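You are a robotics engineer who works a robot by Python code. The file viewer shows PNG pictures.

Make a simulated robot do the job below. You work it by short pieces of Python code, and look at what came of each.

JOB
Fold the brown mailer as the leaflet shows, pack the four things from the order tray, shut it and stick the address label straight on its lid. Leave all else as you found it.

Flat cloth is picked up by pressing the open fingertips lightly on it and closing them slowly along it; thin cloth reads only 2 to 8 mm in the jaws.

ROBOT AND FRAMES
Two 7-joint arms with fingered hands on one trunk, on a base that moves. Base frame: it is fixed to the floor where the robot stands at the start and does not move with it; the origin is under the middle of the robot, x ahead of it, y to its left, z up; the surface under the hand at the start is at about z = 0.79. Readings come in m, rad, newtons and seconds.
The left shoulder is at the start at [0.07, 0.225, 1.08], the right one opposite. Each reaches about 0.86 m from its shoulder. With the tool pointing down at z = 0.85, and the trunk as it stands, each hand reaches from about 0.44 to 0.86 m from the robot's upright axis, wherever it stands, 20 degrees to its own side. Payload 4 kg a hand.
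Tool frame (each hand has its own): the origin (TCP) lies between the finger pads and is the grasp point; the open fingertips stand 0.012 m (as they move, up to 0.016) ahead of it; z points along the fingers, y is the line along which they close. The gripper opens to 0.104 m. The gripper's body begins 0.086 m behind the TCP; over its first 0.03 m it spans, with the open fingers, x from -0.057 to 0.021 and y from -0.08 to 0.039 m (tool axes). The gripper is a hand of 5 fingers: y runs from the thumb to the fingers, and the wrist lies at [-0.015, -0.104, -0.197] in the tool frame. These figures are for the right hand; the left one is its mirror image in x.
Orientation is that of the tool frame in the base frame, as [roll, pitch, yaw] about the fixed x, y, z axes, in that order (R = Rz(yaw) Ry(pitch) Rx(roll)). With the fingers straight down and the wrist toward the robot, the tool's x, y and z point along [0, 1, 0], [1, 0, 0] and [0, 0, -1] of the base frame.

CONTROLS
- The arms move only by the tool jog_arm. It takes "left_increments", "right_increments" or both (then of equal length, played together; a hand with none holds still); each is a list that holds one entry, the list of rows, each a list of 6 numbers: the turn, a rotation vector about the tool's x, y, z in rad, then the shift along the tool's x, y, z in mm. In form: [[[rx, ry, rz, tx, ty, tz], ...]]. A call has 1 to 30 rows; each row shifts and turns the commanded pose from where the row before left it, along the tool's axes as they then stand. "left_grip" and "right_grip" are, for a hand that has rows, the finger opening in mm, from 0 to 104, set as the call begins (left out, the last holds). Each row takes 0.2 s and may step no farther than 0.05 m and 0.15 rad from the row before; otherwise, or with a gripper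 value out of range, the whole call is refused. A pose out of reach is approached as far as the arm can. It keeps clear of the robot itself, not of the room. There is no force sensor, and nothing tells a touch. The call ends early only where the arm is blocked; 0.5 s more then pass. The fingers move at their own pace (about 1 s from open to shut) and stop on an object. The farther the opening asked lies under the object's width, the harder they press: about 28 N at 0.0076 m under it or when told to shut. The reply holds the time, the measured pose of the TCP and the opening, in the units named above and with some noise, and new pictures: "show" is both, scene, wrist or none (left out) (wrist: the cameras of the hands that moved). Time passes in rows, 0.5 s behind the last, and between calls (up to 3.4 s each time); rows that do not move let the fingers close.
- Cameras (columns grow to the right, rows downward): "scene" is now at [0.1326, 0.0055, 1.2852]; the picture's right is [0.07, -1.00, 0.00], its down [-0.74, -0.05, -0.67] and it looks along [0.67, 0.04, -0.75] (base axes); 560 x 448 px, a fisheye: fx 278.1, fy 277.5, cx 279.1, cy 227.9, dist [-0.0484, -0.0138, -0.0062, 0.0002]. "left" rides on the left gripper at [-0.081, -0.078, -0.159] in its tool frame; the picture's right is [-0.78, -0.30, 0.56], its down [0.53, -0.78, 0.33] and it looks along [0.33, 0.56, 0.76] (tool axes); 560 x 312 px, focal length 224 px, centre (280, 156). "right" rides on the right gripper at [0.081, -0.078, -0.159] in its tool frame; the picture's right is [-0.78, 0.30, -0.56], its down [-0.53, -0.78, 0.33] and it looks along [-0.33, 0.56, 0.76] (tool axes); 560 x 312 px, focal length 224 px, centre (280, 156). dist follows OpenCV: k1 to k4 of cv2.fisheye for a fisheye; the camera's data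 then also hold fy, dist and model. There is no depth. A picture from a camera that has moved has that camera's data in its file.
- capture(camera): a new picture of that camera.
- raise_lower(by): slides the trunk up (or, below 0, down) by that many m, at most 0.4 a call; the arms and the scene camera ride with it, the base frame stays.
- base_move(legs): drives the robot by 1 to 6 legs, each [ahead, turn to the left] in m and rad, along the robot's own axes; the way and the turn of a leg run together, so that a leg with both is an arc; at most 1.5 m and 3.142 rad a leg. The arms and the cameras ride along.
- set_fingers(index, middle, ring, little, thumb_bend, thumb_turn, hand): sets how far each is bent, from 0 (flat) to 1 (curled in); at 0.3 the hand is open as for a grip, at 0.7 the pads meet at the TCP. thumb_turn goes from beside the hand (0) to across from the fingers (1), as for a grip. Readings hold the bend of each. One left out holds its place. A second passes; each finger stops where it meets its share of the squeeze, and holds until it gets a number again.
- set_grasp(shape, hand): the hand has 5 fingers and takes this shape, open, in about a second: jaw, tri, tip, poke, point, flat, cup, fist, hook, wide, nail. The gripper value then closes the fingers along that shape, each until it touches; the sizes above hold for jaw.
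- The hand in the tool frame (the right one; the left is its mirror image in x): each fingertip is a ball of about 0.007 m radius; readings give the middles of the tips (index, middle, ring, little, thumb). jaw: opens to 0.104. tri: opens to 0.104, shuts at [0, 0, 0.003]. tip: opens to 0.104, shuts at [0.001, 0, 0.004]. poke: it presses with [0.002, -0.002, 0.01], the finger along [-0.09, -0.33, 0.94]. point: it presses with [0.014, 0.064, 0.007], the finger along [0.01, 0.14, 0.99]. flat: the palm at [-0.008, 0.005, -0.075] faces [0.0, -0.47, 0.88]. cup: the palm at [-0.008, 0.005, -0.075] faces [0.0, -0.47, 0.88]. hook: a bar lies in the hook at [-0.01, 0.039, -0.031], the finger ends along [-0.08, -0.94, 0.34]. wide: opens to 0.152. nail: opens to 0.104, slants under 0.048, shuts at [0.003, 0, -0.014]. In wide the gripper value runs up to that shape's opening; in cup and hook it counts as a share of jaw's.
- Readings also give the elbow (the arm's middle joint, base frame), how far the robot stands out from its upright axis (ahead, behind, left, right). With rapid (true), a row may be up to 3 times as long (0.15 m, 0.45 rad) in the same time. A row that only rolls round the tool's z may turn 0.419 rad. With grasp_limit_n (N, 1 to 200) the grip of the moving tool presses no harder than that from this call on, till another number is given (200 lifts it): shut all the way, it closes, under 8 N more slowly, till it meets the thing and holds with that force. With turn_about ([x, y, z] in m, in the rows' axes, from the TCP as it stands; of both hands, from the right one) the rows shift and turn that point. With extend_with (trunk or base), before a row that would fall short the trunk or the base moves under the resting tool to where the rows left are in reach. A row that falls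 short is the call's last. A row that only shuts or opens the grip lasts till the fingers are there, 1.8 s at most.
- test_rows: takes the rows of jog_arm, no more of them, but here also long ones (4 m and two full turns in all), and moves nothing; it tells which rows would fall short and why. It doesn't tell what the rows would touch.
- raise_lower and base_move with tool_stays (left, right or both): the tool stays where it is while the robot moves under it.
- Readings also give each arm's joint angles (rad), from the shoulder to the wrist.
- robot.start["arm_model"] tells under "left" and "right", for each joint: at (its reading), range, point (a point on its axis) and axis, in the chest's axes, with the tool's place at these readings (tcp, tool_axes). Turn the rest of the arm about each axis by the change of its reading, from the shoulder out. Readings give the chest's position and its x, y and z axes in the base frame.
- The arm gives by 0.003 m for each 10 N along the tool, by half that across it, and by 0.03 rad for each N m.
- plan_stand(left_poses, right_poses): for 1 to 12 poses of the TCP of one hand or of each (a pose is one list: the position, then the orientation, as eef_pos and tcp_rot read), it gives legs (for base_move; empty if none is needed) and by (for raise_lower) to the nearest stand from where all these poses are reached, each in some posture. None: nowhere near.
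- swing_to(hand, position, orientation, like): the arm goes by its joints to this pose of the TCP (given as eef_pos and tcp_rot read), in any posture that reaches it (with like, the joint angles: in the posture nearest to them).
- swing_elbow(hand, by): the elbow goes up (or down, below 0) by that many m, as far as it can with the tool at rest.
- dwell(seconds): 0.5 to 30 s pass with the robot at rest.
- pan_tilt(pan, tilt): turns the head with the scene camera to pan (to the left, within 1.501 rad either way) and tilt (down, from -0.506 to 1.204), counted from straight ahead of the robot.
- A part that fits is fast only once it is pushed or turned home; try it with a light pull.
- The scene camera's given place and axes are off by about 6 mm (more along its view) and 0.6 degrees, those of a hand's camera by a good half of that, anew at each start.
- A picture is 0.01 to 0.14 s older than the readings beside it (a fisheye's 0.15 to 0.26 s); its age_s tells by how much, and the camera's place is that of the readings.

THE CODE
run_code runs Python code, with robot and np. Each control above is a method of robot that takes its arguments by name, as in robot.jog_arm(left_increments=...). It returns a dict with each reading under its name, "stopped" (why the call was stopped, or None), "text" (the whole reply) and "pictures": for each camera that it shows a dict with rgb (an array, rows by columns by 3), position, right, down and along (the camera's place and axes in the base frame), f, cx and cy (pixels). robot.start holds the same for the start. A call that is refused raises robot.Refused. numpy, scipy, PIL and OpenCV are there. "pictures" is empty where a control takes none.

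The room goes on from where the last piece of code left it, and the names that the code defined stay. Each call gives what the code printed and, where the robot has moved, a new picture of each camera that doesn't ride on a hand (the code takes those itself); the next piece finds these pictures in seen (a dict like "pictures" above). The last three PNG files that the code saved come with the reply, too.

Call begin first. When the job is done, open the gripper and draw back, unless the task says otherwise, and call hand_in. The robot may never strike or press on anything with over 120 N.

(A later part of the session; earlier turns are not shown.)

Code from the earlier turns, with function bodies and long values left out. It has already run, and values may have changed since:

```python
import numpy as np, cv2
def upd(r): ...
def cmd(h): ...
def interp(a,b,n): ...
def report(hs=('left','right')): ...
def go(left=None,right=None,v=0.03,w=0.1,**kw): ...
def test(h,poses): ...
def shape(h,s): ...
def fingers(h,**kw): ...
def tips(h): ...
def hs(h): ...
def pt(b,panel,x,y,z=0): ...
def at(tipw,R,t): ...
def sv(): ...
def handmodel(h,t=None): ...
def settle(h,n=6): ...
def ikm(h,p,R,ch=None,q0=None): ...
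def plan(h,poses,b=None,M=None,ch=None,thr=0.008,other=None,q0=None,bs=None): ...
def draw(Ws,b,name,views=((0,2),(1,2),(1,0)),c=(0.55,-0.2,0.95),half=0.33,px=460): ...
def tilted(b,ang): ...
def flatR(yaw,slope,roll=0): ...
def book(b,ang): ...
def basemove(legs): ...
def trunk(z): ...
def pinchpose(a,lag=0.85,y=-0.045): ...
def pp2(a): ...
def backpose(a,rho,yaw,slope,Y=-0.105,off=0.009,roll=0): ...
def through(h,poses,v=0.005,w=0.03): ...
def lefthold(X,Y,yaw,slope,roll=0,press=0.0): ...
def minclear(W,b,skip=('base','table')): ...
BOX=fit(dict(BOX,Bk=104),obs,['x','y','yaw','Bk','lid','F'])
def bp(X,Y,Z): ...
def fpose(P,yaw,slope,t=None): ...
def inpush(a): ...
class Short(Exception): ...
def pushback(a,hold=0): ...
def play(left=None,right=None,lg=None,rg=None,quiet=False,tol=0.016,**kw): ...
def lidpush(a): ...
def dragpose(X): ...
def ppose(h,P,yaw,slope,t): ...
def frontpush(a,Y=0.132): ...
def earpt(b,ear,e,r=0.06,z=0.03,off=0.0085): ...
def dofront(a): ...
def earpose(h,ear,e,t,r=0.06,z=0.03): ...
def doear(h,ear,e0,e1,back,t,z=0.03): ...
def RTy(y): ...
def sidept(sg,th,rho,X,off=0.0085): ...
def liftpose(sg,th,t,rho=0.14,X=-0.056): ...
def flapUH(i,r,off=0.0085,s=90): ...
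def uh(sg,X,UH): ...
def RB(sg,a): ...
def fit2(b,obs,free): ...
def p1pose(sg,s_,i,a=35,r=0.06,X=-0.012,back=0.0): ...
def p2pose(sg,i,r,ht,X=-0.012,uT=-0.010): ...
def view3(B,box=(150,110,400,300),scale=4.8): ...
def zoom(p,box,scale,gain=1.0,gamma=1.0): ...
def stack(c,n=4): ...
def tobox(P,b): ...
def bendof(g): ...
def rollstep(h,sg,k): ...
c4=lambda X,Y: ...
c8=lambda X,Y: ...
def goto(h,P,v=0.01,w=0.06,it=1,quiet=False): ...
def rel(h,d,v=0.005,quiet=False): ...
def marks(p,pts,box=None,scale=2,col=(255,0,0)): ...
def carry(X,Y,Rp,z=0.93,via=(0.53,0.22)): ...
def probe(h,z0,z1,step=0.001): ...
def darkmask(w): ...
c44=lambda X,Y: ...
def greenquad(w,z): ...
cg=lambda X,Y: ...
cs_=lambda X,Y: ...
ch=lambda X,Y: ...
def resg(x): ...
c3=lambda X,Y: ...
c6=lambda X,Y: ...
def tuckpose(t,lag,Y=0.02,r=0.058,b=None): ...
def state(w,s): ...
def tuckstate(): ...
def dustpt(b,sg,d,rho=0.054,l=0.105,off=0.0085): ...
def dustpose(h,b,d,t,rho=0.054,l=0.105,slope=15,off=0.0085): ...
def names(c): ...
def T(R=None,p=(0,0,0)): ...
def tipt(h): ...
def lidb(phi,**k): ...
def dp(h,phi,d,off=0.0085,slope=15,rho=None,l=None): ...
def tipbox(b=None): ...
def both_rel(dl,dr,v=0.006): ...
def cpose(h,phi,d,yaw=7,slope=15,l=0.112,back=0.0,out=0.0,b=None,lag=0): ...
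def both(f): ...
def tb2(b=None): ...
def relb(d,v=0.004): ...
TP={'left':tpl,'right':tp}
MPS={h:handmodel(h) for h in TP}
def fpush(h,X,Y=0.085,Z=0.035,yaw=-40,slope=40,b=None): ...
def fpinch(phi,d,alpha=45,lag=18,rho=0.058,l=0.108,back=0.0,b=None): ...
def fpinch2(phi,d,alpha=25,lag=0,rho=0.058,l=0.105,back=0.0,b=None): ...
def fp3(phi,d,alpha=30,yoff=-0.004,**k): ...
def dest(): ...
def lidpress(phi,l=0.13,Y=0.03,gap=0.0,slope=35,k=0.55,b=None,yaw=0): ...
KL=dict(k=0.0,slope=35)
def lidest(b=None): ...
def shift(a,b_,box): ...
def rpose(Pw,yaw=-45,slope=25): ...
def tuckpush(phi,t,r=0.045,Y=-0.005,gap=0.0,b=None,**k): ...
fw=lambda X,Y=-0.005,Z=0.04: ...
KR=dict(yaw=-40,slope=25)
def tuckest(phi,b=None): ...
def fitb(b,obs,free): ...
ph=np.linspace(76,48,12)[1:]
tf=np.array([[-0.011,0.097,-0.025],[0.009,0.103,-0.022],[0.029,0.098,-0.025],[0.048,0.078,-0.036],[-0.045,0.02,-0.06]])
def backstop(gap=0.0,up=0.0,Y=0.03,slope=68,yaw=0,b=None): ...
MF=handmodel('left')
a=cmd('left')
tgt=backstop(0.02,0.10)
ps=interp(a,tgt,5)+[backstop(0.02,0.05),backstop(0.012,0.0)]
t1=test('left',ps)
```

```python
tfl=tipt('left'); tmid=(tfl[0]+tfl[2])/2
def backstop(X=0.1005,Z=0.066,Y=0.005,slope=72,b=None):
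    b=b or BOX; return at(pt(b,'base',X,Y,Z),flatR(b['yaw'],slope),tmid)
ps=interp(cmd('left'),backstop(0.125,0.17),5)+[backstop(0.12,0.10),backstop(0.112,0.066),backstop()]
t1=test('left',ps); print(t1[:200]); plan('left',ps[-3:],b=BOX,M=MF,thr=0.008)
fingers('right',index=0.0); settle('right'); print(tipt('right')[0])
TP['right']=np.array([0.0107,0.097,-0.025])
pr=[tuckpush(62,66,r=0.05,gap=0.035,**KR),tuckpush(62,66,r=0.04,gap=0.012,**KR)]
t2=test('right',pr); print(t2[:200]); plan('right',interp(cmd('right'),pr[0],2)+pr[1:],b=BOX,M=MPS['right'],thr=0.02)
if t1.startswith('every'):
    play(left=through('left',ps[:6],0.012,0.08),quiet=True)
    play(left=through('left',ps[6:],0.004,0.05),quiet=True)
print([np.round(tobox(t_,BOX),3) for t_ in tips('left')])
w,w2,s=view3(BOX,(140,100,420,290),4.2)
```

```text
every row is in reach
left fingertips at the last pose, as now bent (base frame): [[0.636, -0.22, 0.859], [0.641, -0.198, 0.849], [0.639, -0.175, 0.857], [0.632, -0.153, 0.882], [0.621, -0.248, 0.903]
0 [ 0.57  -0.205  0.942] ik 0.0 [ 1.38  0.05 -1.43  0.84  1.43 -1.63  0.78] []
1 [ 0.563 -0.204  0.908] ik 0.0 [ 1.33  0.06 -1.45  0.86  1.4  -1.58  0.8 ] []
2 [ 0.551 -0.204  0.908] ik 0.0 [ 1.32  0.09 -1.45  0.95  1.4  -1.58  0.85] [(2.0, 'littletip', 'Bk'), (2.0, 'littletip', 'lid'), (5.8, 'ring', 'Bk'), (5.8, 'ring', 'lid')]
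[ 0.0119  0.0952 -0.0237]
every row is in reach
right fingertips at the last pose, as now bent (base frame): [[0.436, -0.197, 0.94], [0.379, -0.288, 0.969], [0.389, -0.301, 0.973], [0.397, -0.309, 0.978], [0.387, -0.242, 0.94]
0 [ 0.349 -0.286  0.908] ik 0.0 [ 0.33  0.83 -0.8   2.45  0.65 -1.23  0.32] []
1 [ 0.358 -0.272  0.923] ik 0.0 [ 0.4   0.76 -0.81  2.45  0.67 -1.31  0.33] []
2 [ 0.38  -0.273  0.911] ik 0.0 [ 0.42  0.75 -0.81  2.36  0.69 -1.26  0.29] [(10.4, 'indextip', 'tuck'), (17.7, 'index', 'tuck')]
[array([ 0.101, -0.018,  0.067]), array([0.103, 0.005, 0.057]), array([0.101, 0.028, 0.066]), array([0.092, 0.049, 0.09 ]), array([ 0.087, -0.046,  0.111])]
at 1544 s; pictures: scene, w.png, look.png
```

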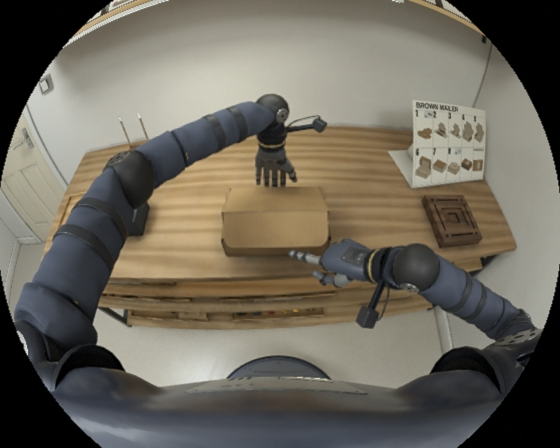

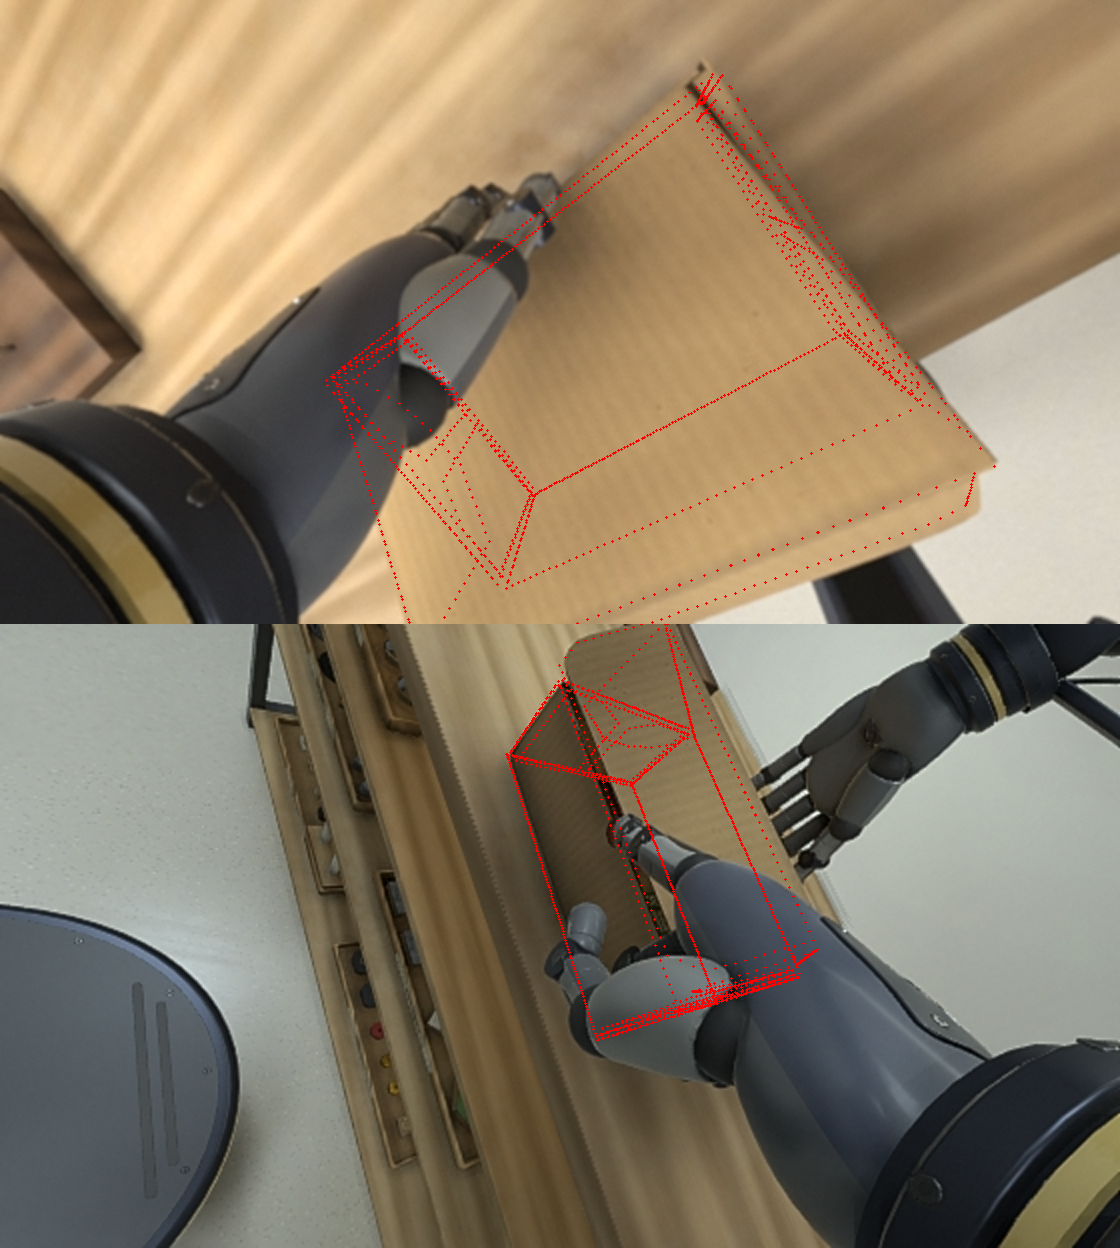

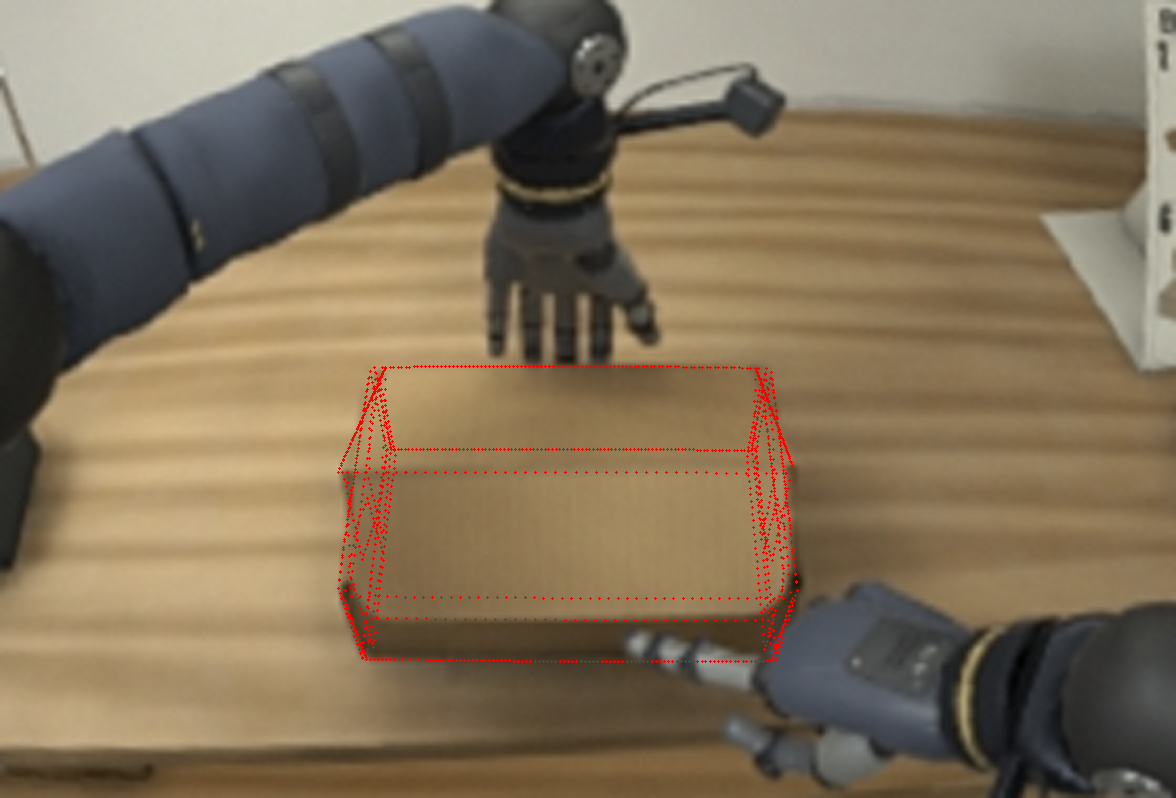

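```python
KR=dict(yaw=-52,slope=22)
pr=[tuckpush(62,66,r=0.05,gap=0.028,yaw=-40,slope=25),tuckpush(62,66,r=0.04,gap=0.008,**KR)]
n=10
pp=[tuckpush(p_,t_,r=0.04,**KR) for p_,t_ in zip(np.linspace(62,58,n),np.linspace(66,88,n))]
t2=test('right',pr+pp+[tuckpush(58,104,r=0.04,**KR),tuckpush(69,100,r=0.04,**KR)]); print(t2[:200])
if t2.startswith('every'):
    play(right=through('right',pr,0.005,0.05),quiet=True)
    play(right=pp,quiet=True)
report(); t_=tuckest(60)
print([np.round(tobox(t__,BOX),3) for t__ in tips('left')])
w,w2,s=view3(lidb(60,tuck=t_),(140,100,420,290),4.2)
```

```text
every row is in reach
right fingertips at the last pose, as now bent (base frame): [[0.456, -0.198, 0.893], [0.381, -0.276, 0.916], [0.387, -0.291, 0.92], [0.394, -0.301, 0.925], [0.399, -0.231, 0.889
left p [ 0.5511 -0.2042  0.908 ] err mm [ 0.1 -0.4  0.4] deg [ 0.  -0.2  0. ] w 0.0958 q [ 1.32  0.09 -1.47  0.96  1.42 -1.57  0.85]
right p [ 0.3882 -0.262   0.8962] err mm [ 1.8 -2.1  0.4] deg [-0.1 -0.1  0.1] w 0.0551 q [ 0.31  0.66 -0.83  2.36  0.39 -1.28  0.48]
right tip [-0.0776 -0.0046  0.1454] t~ 82.5 r~ 0.03 tool [ 0.012   0.0995 -0.0304]
[array([ 0.101, -0.018,  0.067]), array([0.103, 0.004, 0.057]), array([0.101, 0.028, 0.066]), array([0.093, 0.049, 0.09 ]), array([ 0.087, -0.046,  0.111])]
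at 1550 s; pictures: scene, w.png, look.png
```

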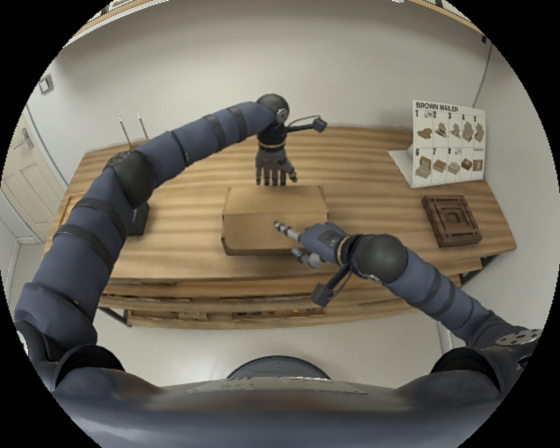

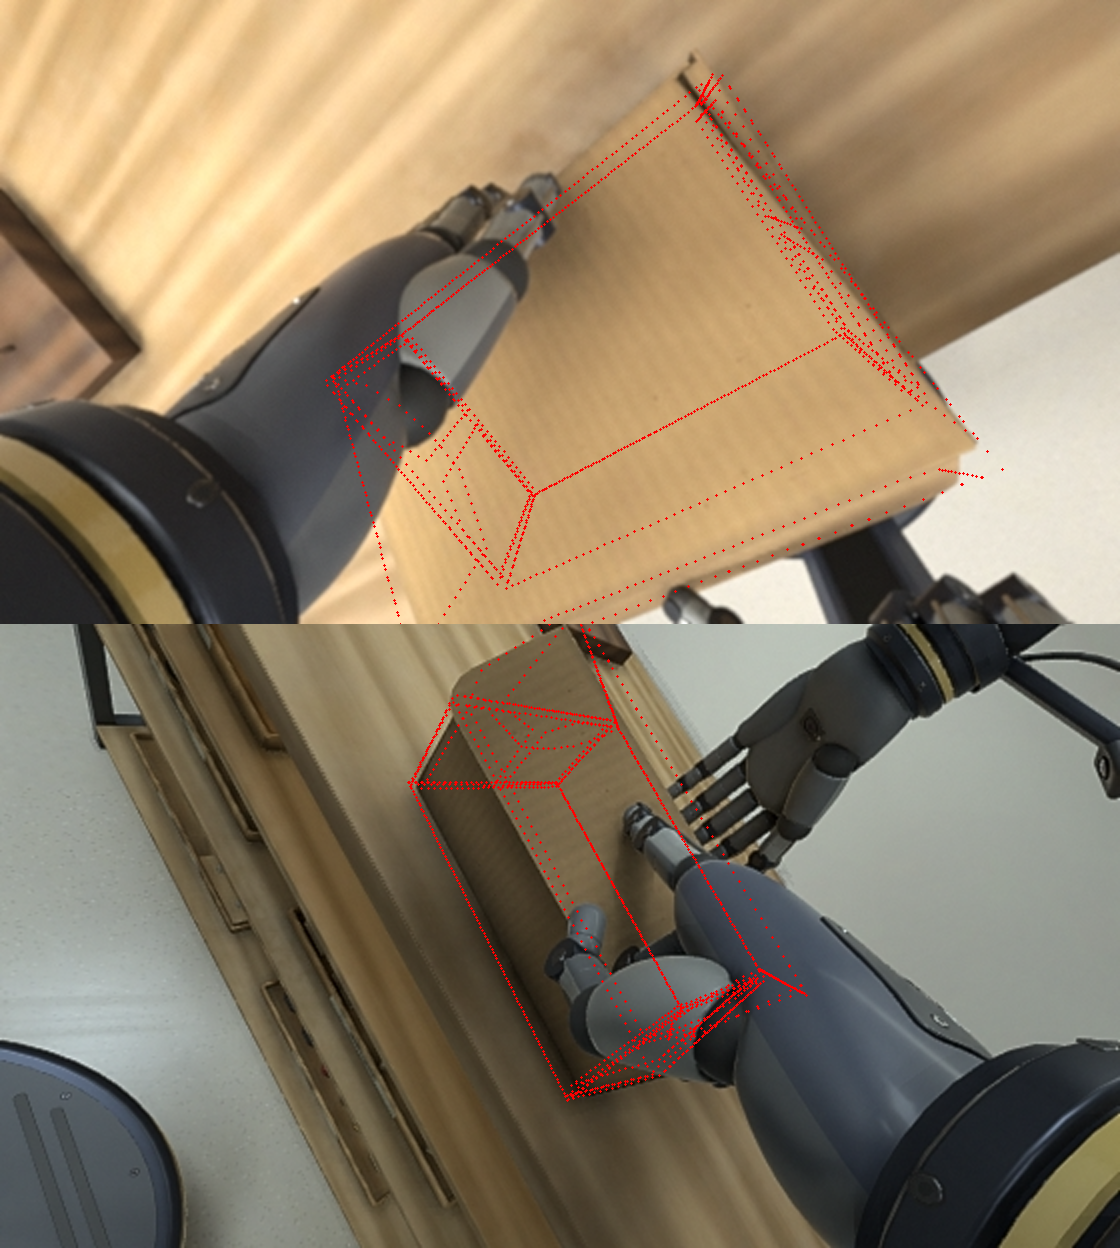

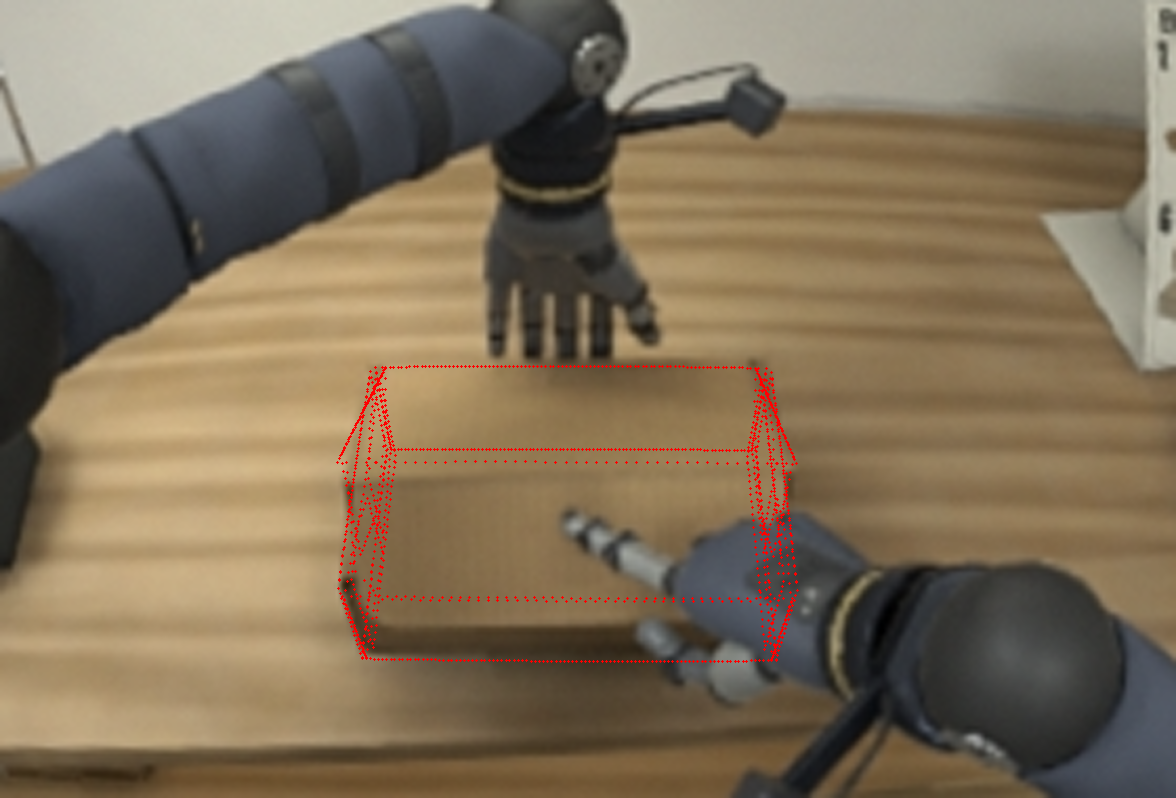

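```python
go(right=tuckpush(62,66,r=0.04,gap=0.022,yaw=-45,slope=25),v=0.004,w=0.05)
fingers('right',index=0.0); settle('right'); print(tipt('right')[0])
BOX.update(x=0.541,yaw=-2.4)
TP['right']=np.array([0.0107,0.0955,-0.0235])
def ramp(X,Z,Y=0.0,yaw=-68,slope=52,b=None): return ppose('right',pt(b or BOX,'base',X,Y,Z),yaw,slope,TP['right'])
ps=[ramp(-0.135,0.15,yaw=-55,slope=38),ramp(-0.14,0.12),ramp(-0.128,0.096),ramp(-0.115,0.095),ramp(-0.095,0.095),ramp(-0.079,0.095),ramp(-0.078,0.115)]
t1=test('right',ps); print(t1[:250])
plan('right',ps,bs=[BOX]*4+[lidb(57,tuck=84),lidb(54,tuck=101),lidb(66,tuck=102)],M=MPS['right'],thr=0.015)
w,w2,s=view3(BOX,(140,100,420,290),4.2)
```

```text
right p [ 0.3673 -0.2697  0.9191] err mm [ 0.4 -2.   0.1] deg [-0.  -0.3 -0. ] w 0.0509 q [ 0.38  0.72 -0.82  2.43  0.57 -1.35  0.4 ]
[ 0.0126  0.0957 -0.0247]
every row is in reach
right fingertips at the last pose, as now bent (base frame): [[0.463, -0.194, 0.908], [0.394, -0.24, 0.98], [0.399, -0.256, 0.985], [0.405, -0.266, 0.989], [0.406, -0.209, 0.936]]
0 [ 0.329 -0.253  0.935] ik 0.0 [ 0.51  0.48 -0.9   2.46  0.56 -1.84  0.64] []
1 [ 0.314 -0.234  0.929] ik 0.0 [ 0.79  0.41 -1.15  2.31  0.81 -1.96  1.12] []
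2 [ 0.326 -0.234  0.905] ik 0.0 [ 0.77  0.44 -1.18  2.25  0.76 -1.87  1.06] [(6.5, 'index', 'tuck'), (13.2, 'indextip', 'tuck')]
3 [ 0.338 -0.235  0.904] ik 0.0 [ 0.78  0.44 -1.17  2.21  0.77 -1.85  1.04] [(-6.5, 'index', 'tuck'), (9.0, 'indextip', 'tuck')]
4 [ 0.358 -0.236  0.904] ik 0.0 [ 0.8   0.44 -1.15  2.15  0.78 -1.83  0.99] [(-7.3, 'index', 'tuck'), (7.2, 'indextip', 'F'), (8.5, 'indextip', 'tuck'), (14.2, 'index', 'F')]
5 [ 0.374 -0.236  0.904] ik 0.0 [ 0.82  0.43 -1.14  2.1   0.8  -1.81  0.96] [(-2.0, 'index', 'tuck'), (3.6, 'indextip', 'F'), (6.3, 'indextip', 'tuck'), (11.5, 'index', 'F')]
6 [ 0.375 -0.236  0.924] ik 0.0 [ 0.85  0.42 -1.11  2.12  0.84 -1.85  0.97] [(3.2, 'indextip', 'tuck'), (5.2, 'index', 'tuck')]
at 1553 s; pictures: scene, w.png, look.png
```

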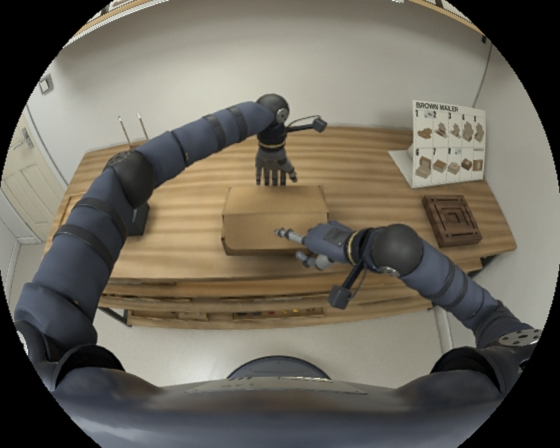

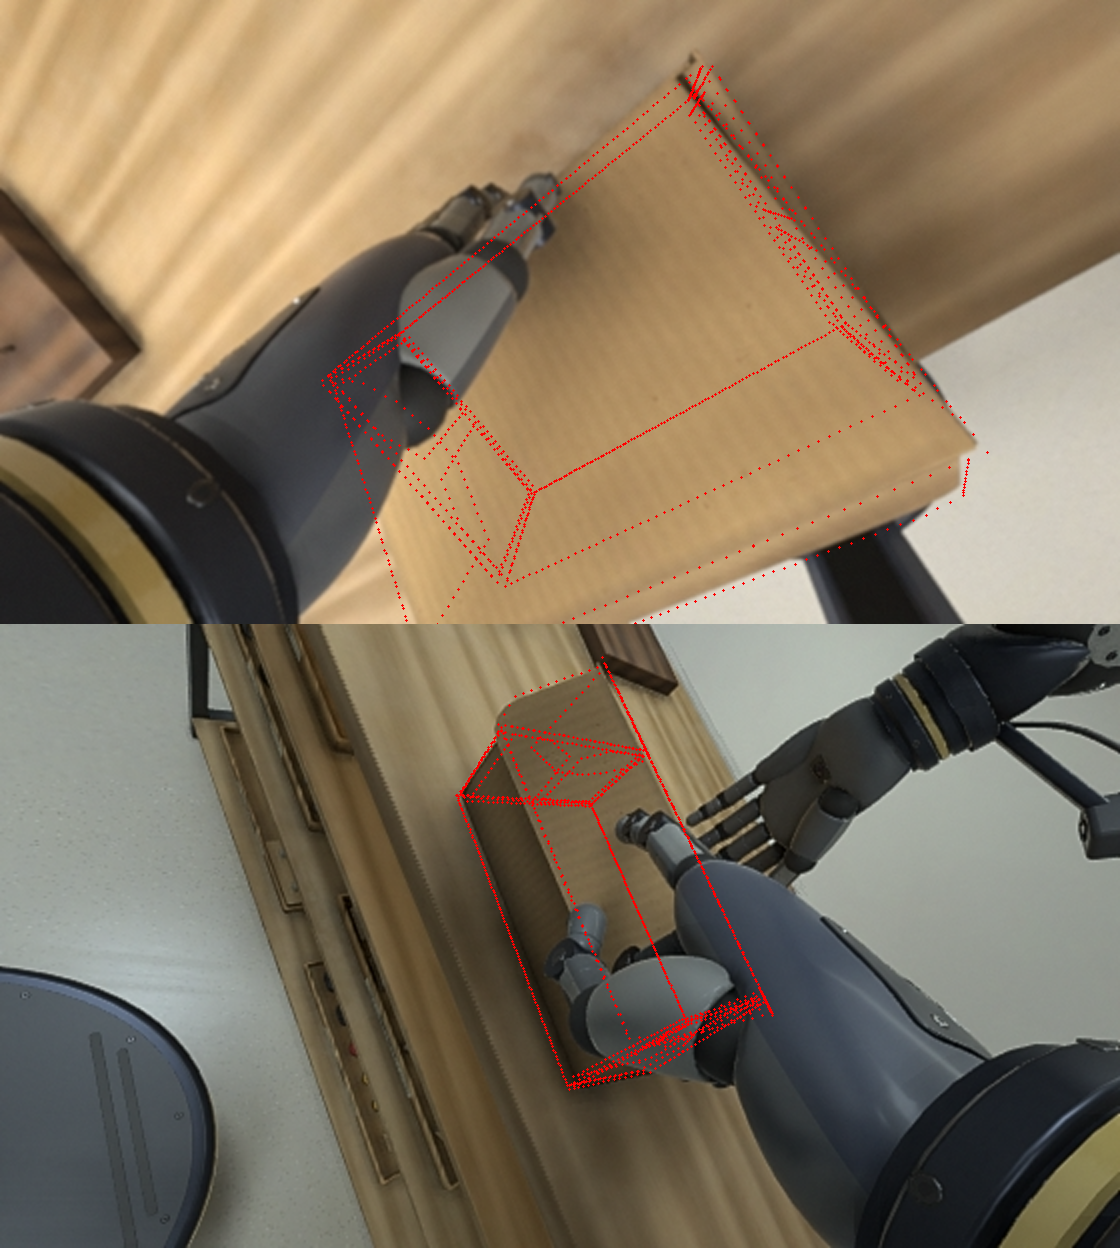

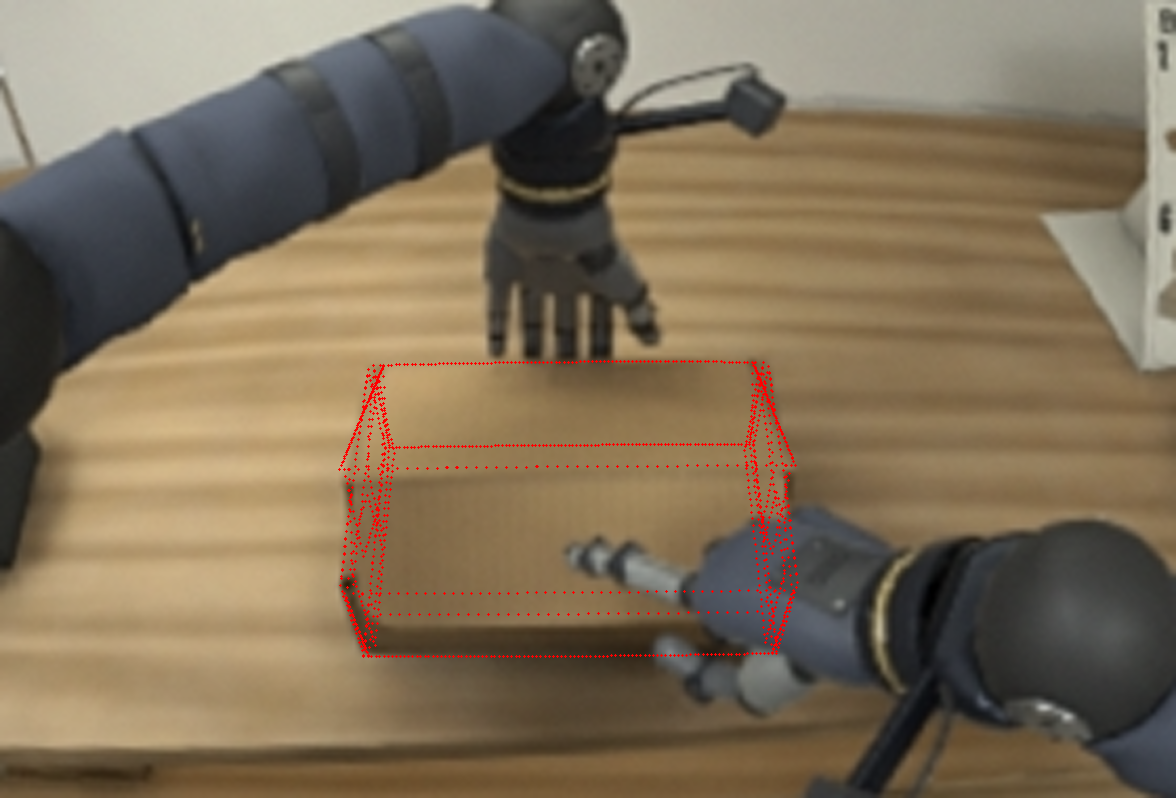

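```python
BOX.update(lid=65.5-(BOX['Bk']-90),tuck=67,x=0.5415)
ps=[ramp(-0.135,0.135,yaw=-55,slope=38),ramp(-0.138,0.105),ramp(-0.13,0.084)]
ps2=[ramp(-0.114,0.084),ramp(-0.102,0.09),ramp(-0.095,0.094)]
t1=test('right',ps+ps2); print(t1[:100])
plan('right',interp(cmd('right'),ps[0],2)+ps[1:],b=BOX,M=MPS['right'],thr=0.015)
def rtip():
    q=tobox(tips('right')[0],BOX); print('right tip',np.round(q,4),'tool',np.round(tipt('right')[0],4)); return q
if t1.startswith('every'):
    play(right=through('right',ps,0.006,0.06),quiet=True); rtip()
    play(right=through('right',ps2,0.0025,0.05),quiet=True); rtip()
w,w2,s=view3(lidb(58,tuck=83),(140,100,420,290),4.2)
```

```text
every row is in reach
right fingertips at the last pose, as now bent (base frame): [[0.447, -0.193, 
0 [ 0.348 -0.26   0.919] ik 0.0 [ 0.43  0.6  -0.87  2.44  0.54 -1.58  0.52] []
1 [ 0.33  -0.253  0.92 ] ik 0.0 [ 0.47  0.5  -0.92  2.44  0.52 -1.79  0.63] []
2 [ 0.316 -0.234  0.914] ik 0.0 [ 0.71  0.4  -1.11  2.29  0.72 -1.96  1.04] []
3 [ 0.324 -0.234  0.893] ik 0.0 [ 0.69  0.42 -1.14  2.24  0.68 -1.89  1.01] [(8.2, 'index', 'tuck'), (13.4, 'indextip', 'tuck')]
right tip [-0.1301  0.0005  0.0859] tool [ 0.0126  0.0957 -0.0247]
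right tip [-0.0931 -0.0001  0.0982] tool [ 0.0123  0.0978 -0.0263]
at 1561 s; pictures: scene, w.png, look.png
```

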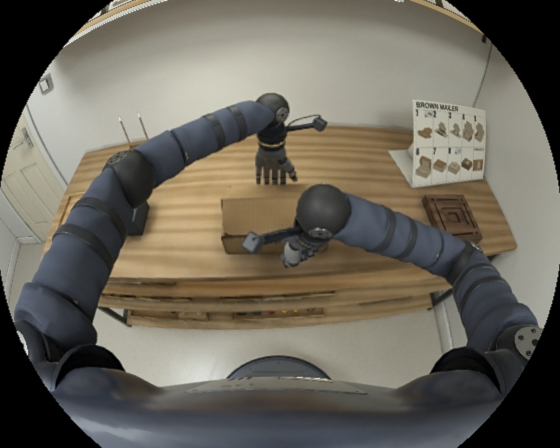

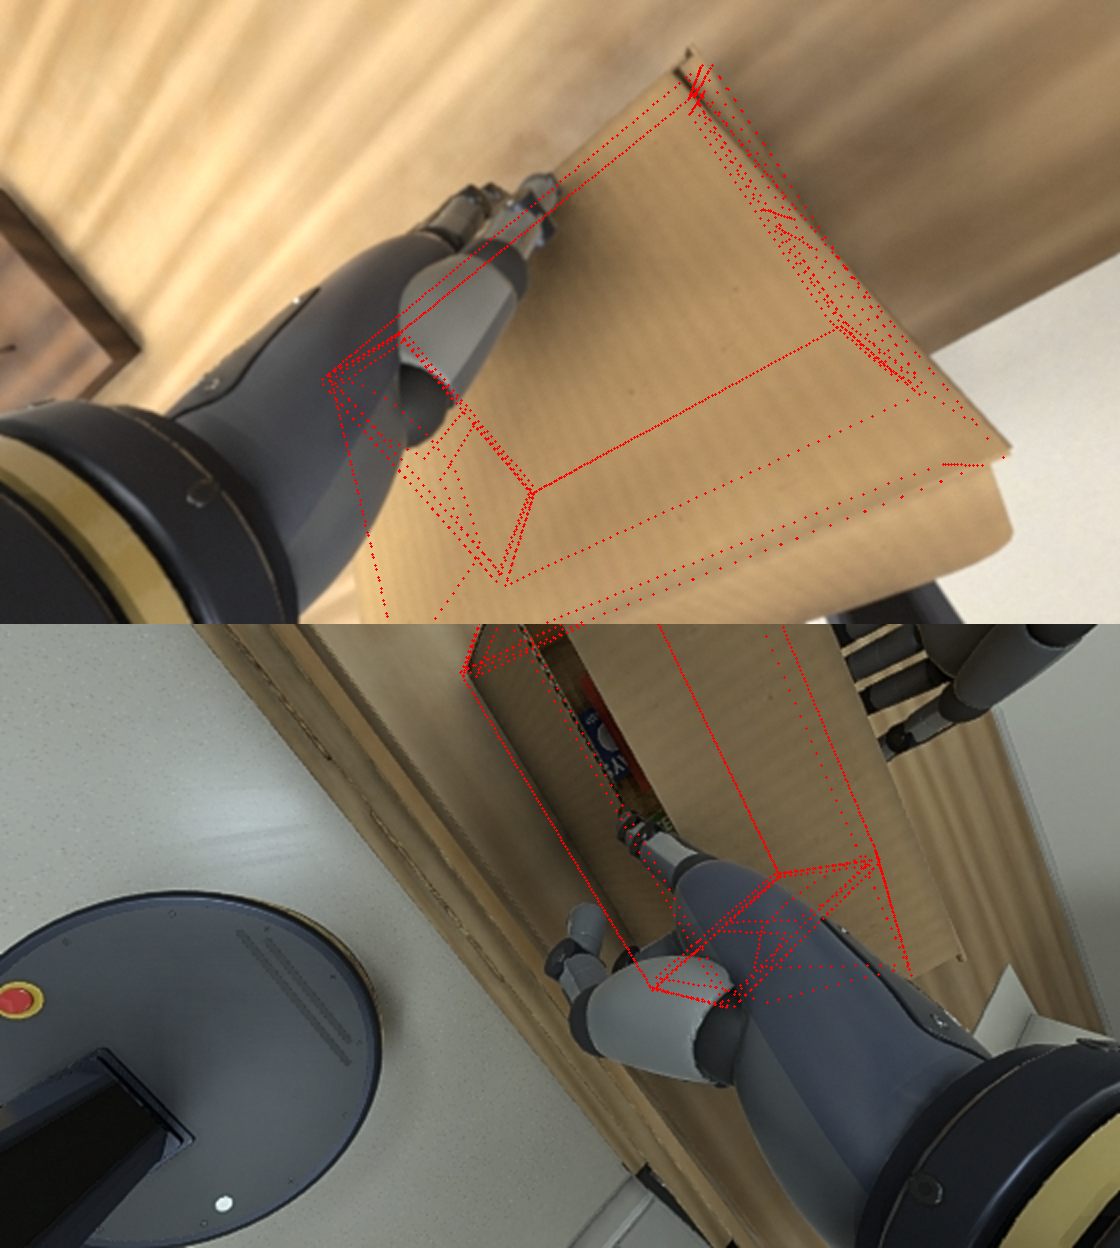

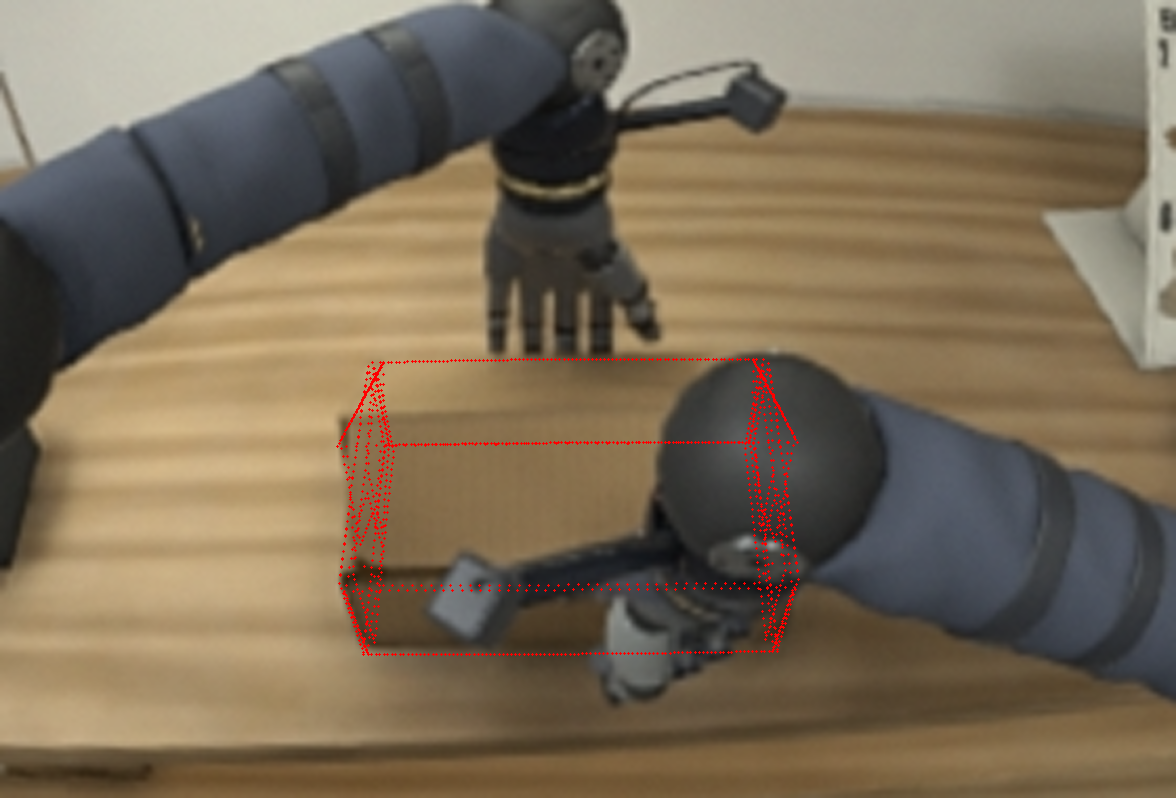

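```python
sc=stack('scene',3); wl=stack('left',2); wr=stack('right',2)
def Z(u,v): return (u/4.2+140-0.38,v/4.2+100-0.38)
def Wc(u,v): return (u/2-0.25,v/2-0.25)
obs=[(sc,'lid',0.158,0.118,-0.0015,*Z(344,418)),(sc,'F',0.083,-0.125,0,*Z(344,578)),(sc,'F',0,-0.125,0,*Z(367,646)),
 (sc,'tuck',0.076,0.07,0,*Z(432,568)),
 (wl,'lid',0.158,-0.118,-0.0015,*Wc(1012,450)),(wl,'lid',0.0,-0.118,-0.0015,*Wc(676,72)),(wl,'tuck',0.06,-0.112,-0.0015,*Wc(1012,527)),
 (wr,'lid',0.158,-0.118,-0.0015,*Wc(962,960-624)),(wr,'F',0,-0.125,0,*Wc(470,676-624))]
BT=fitb(lidb(52.5,tuck=68),obs,['x','y','yaw','lid','tuck'])
print('phi',BT['Bk']-90+BT['lid'],'tip',tobox(pt(BT,'tuck',0.076,0,0),BT),'finger',tobox(tips('right')[0],BT))
w,w2,s=view3(BT,(140,100,420,290),4.2)
```

```text
{'x': np.float64(0.5442), 'y': np.float64(-0.1966), 'yaw': np.float64(-1.742), 'lid': np.float64(53.864), 'tuck': np.float64(67.0361)} res [-2.2 -0.7  0.2  2.5  0.3  1.4 -0.8 -0.7  2.3 -1.  -0.2 -1.6 -2.4  1.2 -1.  -0.3 -2.7  0.1]
phi 52.86397374795442 tip [-0.1084  0.      0.1415] finger [-0.0958  0.0005  0.0982]
at 1561 s; pictures: w.png, look.png
```

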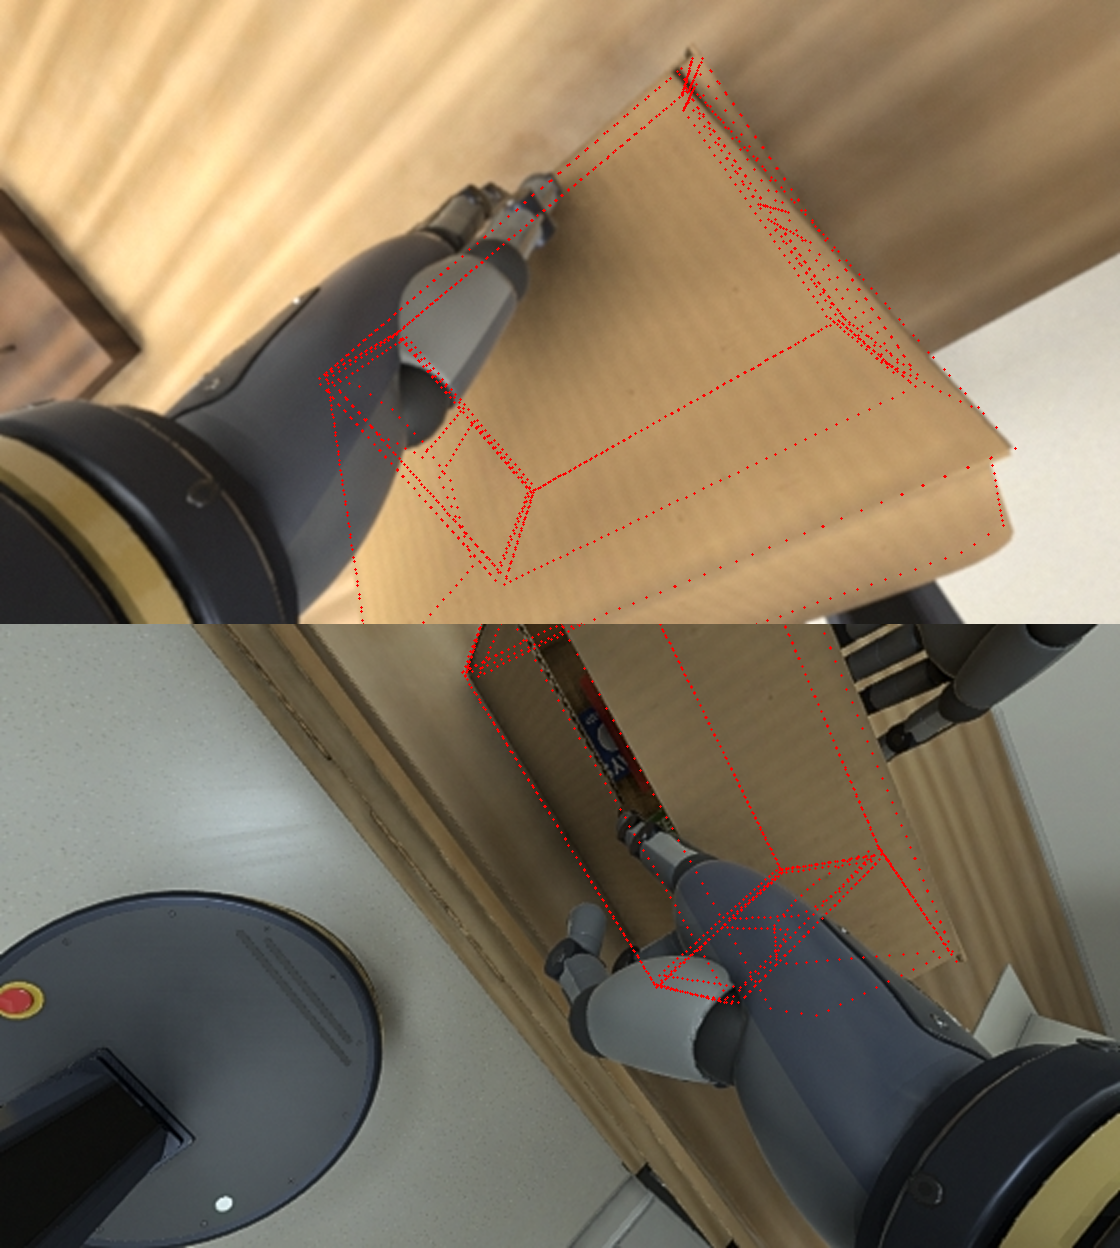

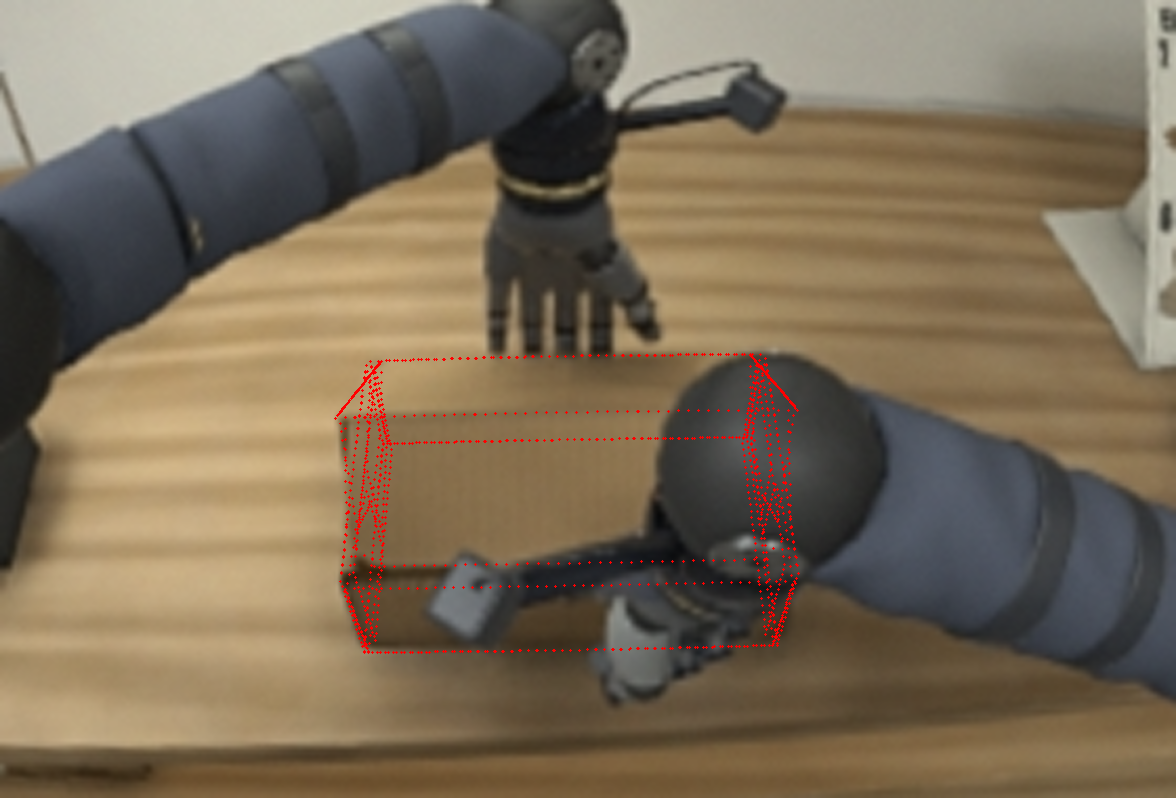

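```python
BOX.update({k:float(BT[k]) for k in ('x','y','yaw','lid','tuck')})
go(right=ramp(-0.128,0.088),v=0.004)
rel('left',(0.003,0,0.035),0.006)
fingers('left',thumb_bend=0.2,thumb_turn=1.0); settle('left')
tfl=tipt('left'); print(np.round(tfl,4)); tmid=(tfl[0]+tfl[2])/2
def thumbphi(P_,R_,th=None,b=None):
    b=b or BOX; q=tobox(P_+R_@(tfl[4] if th is None else th),b); hz=tobox(pt(b,'lid',0,0,0),b)
    v=np.array([hz[0]-q[0],q[2]-hz[2]]); r=np.hypot(*v); return round(float(np.degrees(np.arctan2(v[0],v[1])+np.arcsin(0.0085/r))),1),round(float(r),3),round(float(q[1]),3)
def hingestop(slope,over=0.02,gap=0.0,Y=0.005,b=None):
    b=b or BOX; R=flatR(b['yaw'],slope); f=R@np.array([0,0.883,0.469]); n=R@np.array([0,-0.469,0.883])
    return at(pt(b,'lid',0,Y,0)+f*over-n*(HS+gap),R,tmid)
# finger offset from the hinge at which the box last came to rest against the fingers
R_=flatR(BOX['yaw'],72); d_=pt(dict(BOX,x=0.5375,y=-0.197,yaw=-3.2),'base',0.101,0.005,0.0665)-pt(BOX,'lid',0,0.005,0)
HS=-float(d_@(R_@np.array([0,-0.469,0.883]))); print('HS',HS,'over',float(d_@(R_@np.array([0,0.883,0.469]))))
for sl in (80,76,72,68,64,60,55,50,45): print(sl,thumbphi(*hingestop(sl)),test('left',[hingestop(sl)])[:40])
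w,w2,s=view3(BOX,(140,100,420,290),4.2)
```

```text
right p [ 0.3298 -0.2381  0.8988] err mm [ 0.6 -1.9  1.9] deg [-0.3  0.1 -0.1] w 0.0508 q [ 0.85  0.48 -1.26  2.24  0.8  -1.79  1.1 ]
left p [ 0.5525 -0.2036  0.9405] err mm [-1.5  0.2 -2.1] deg [-0.  -0.1  0.1] w 0.0958 q [ 1.37  0.1  -1.44  0.98  1.43 -1.63  0.87]
[[-0.0121  0.0965 -0.0245]
 [ 0.0108  0.1055 -0.0191]
 [ 0.0341  0.0977 -0.0238]
 [ 0.056   0.0759 -0.036 ]
 [-0.0001 -0.0682 -0.0024]]
HS 0.004952553967052768 over 0.019998153149360105
80 (51.7, 0.148, -0.006) every row is in reach
left fingertips at
76 (55.7, 0.148, -0.006) every row is in reach
left fingertips at
72 (59.7, 0.148, -0.006) every row is in reach
left fingertips at
68 (63.7, 0.148, -0.006) every row is in reach
left fingertips at
64 (67.7, 0.148, -0.006) every row is in reach
left fingertips at
60 (71.7, 0.148, -0.006) every row is in reach
left fingertips at
55 (76.7, 0.148, -0.006) every row is in reach
left fingertips at
50 (81.7, 0.148, -0.006) every row is in reach
left fingertips at
45 (86.7, 0.148, -0.006) every row is in reach
left fingertips at
at 1569 s; pictures: scene, w.png, look.png
```

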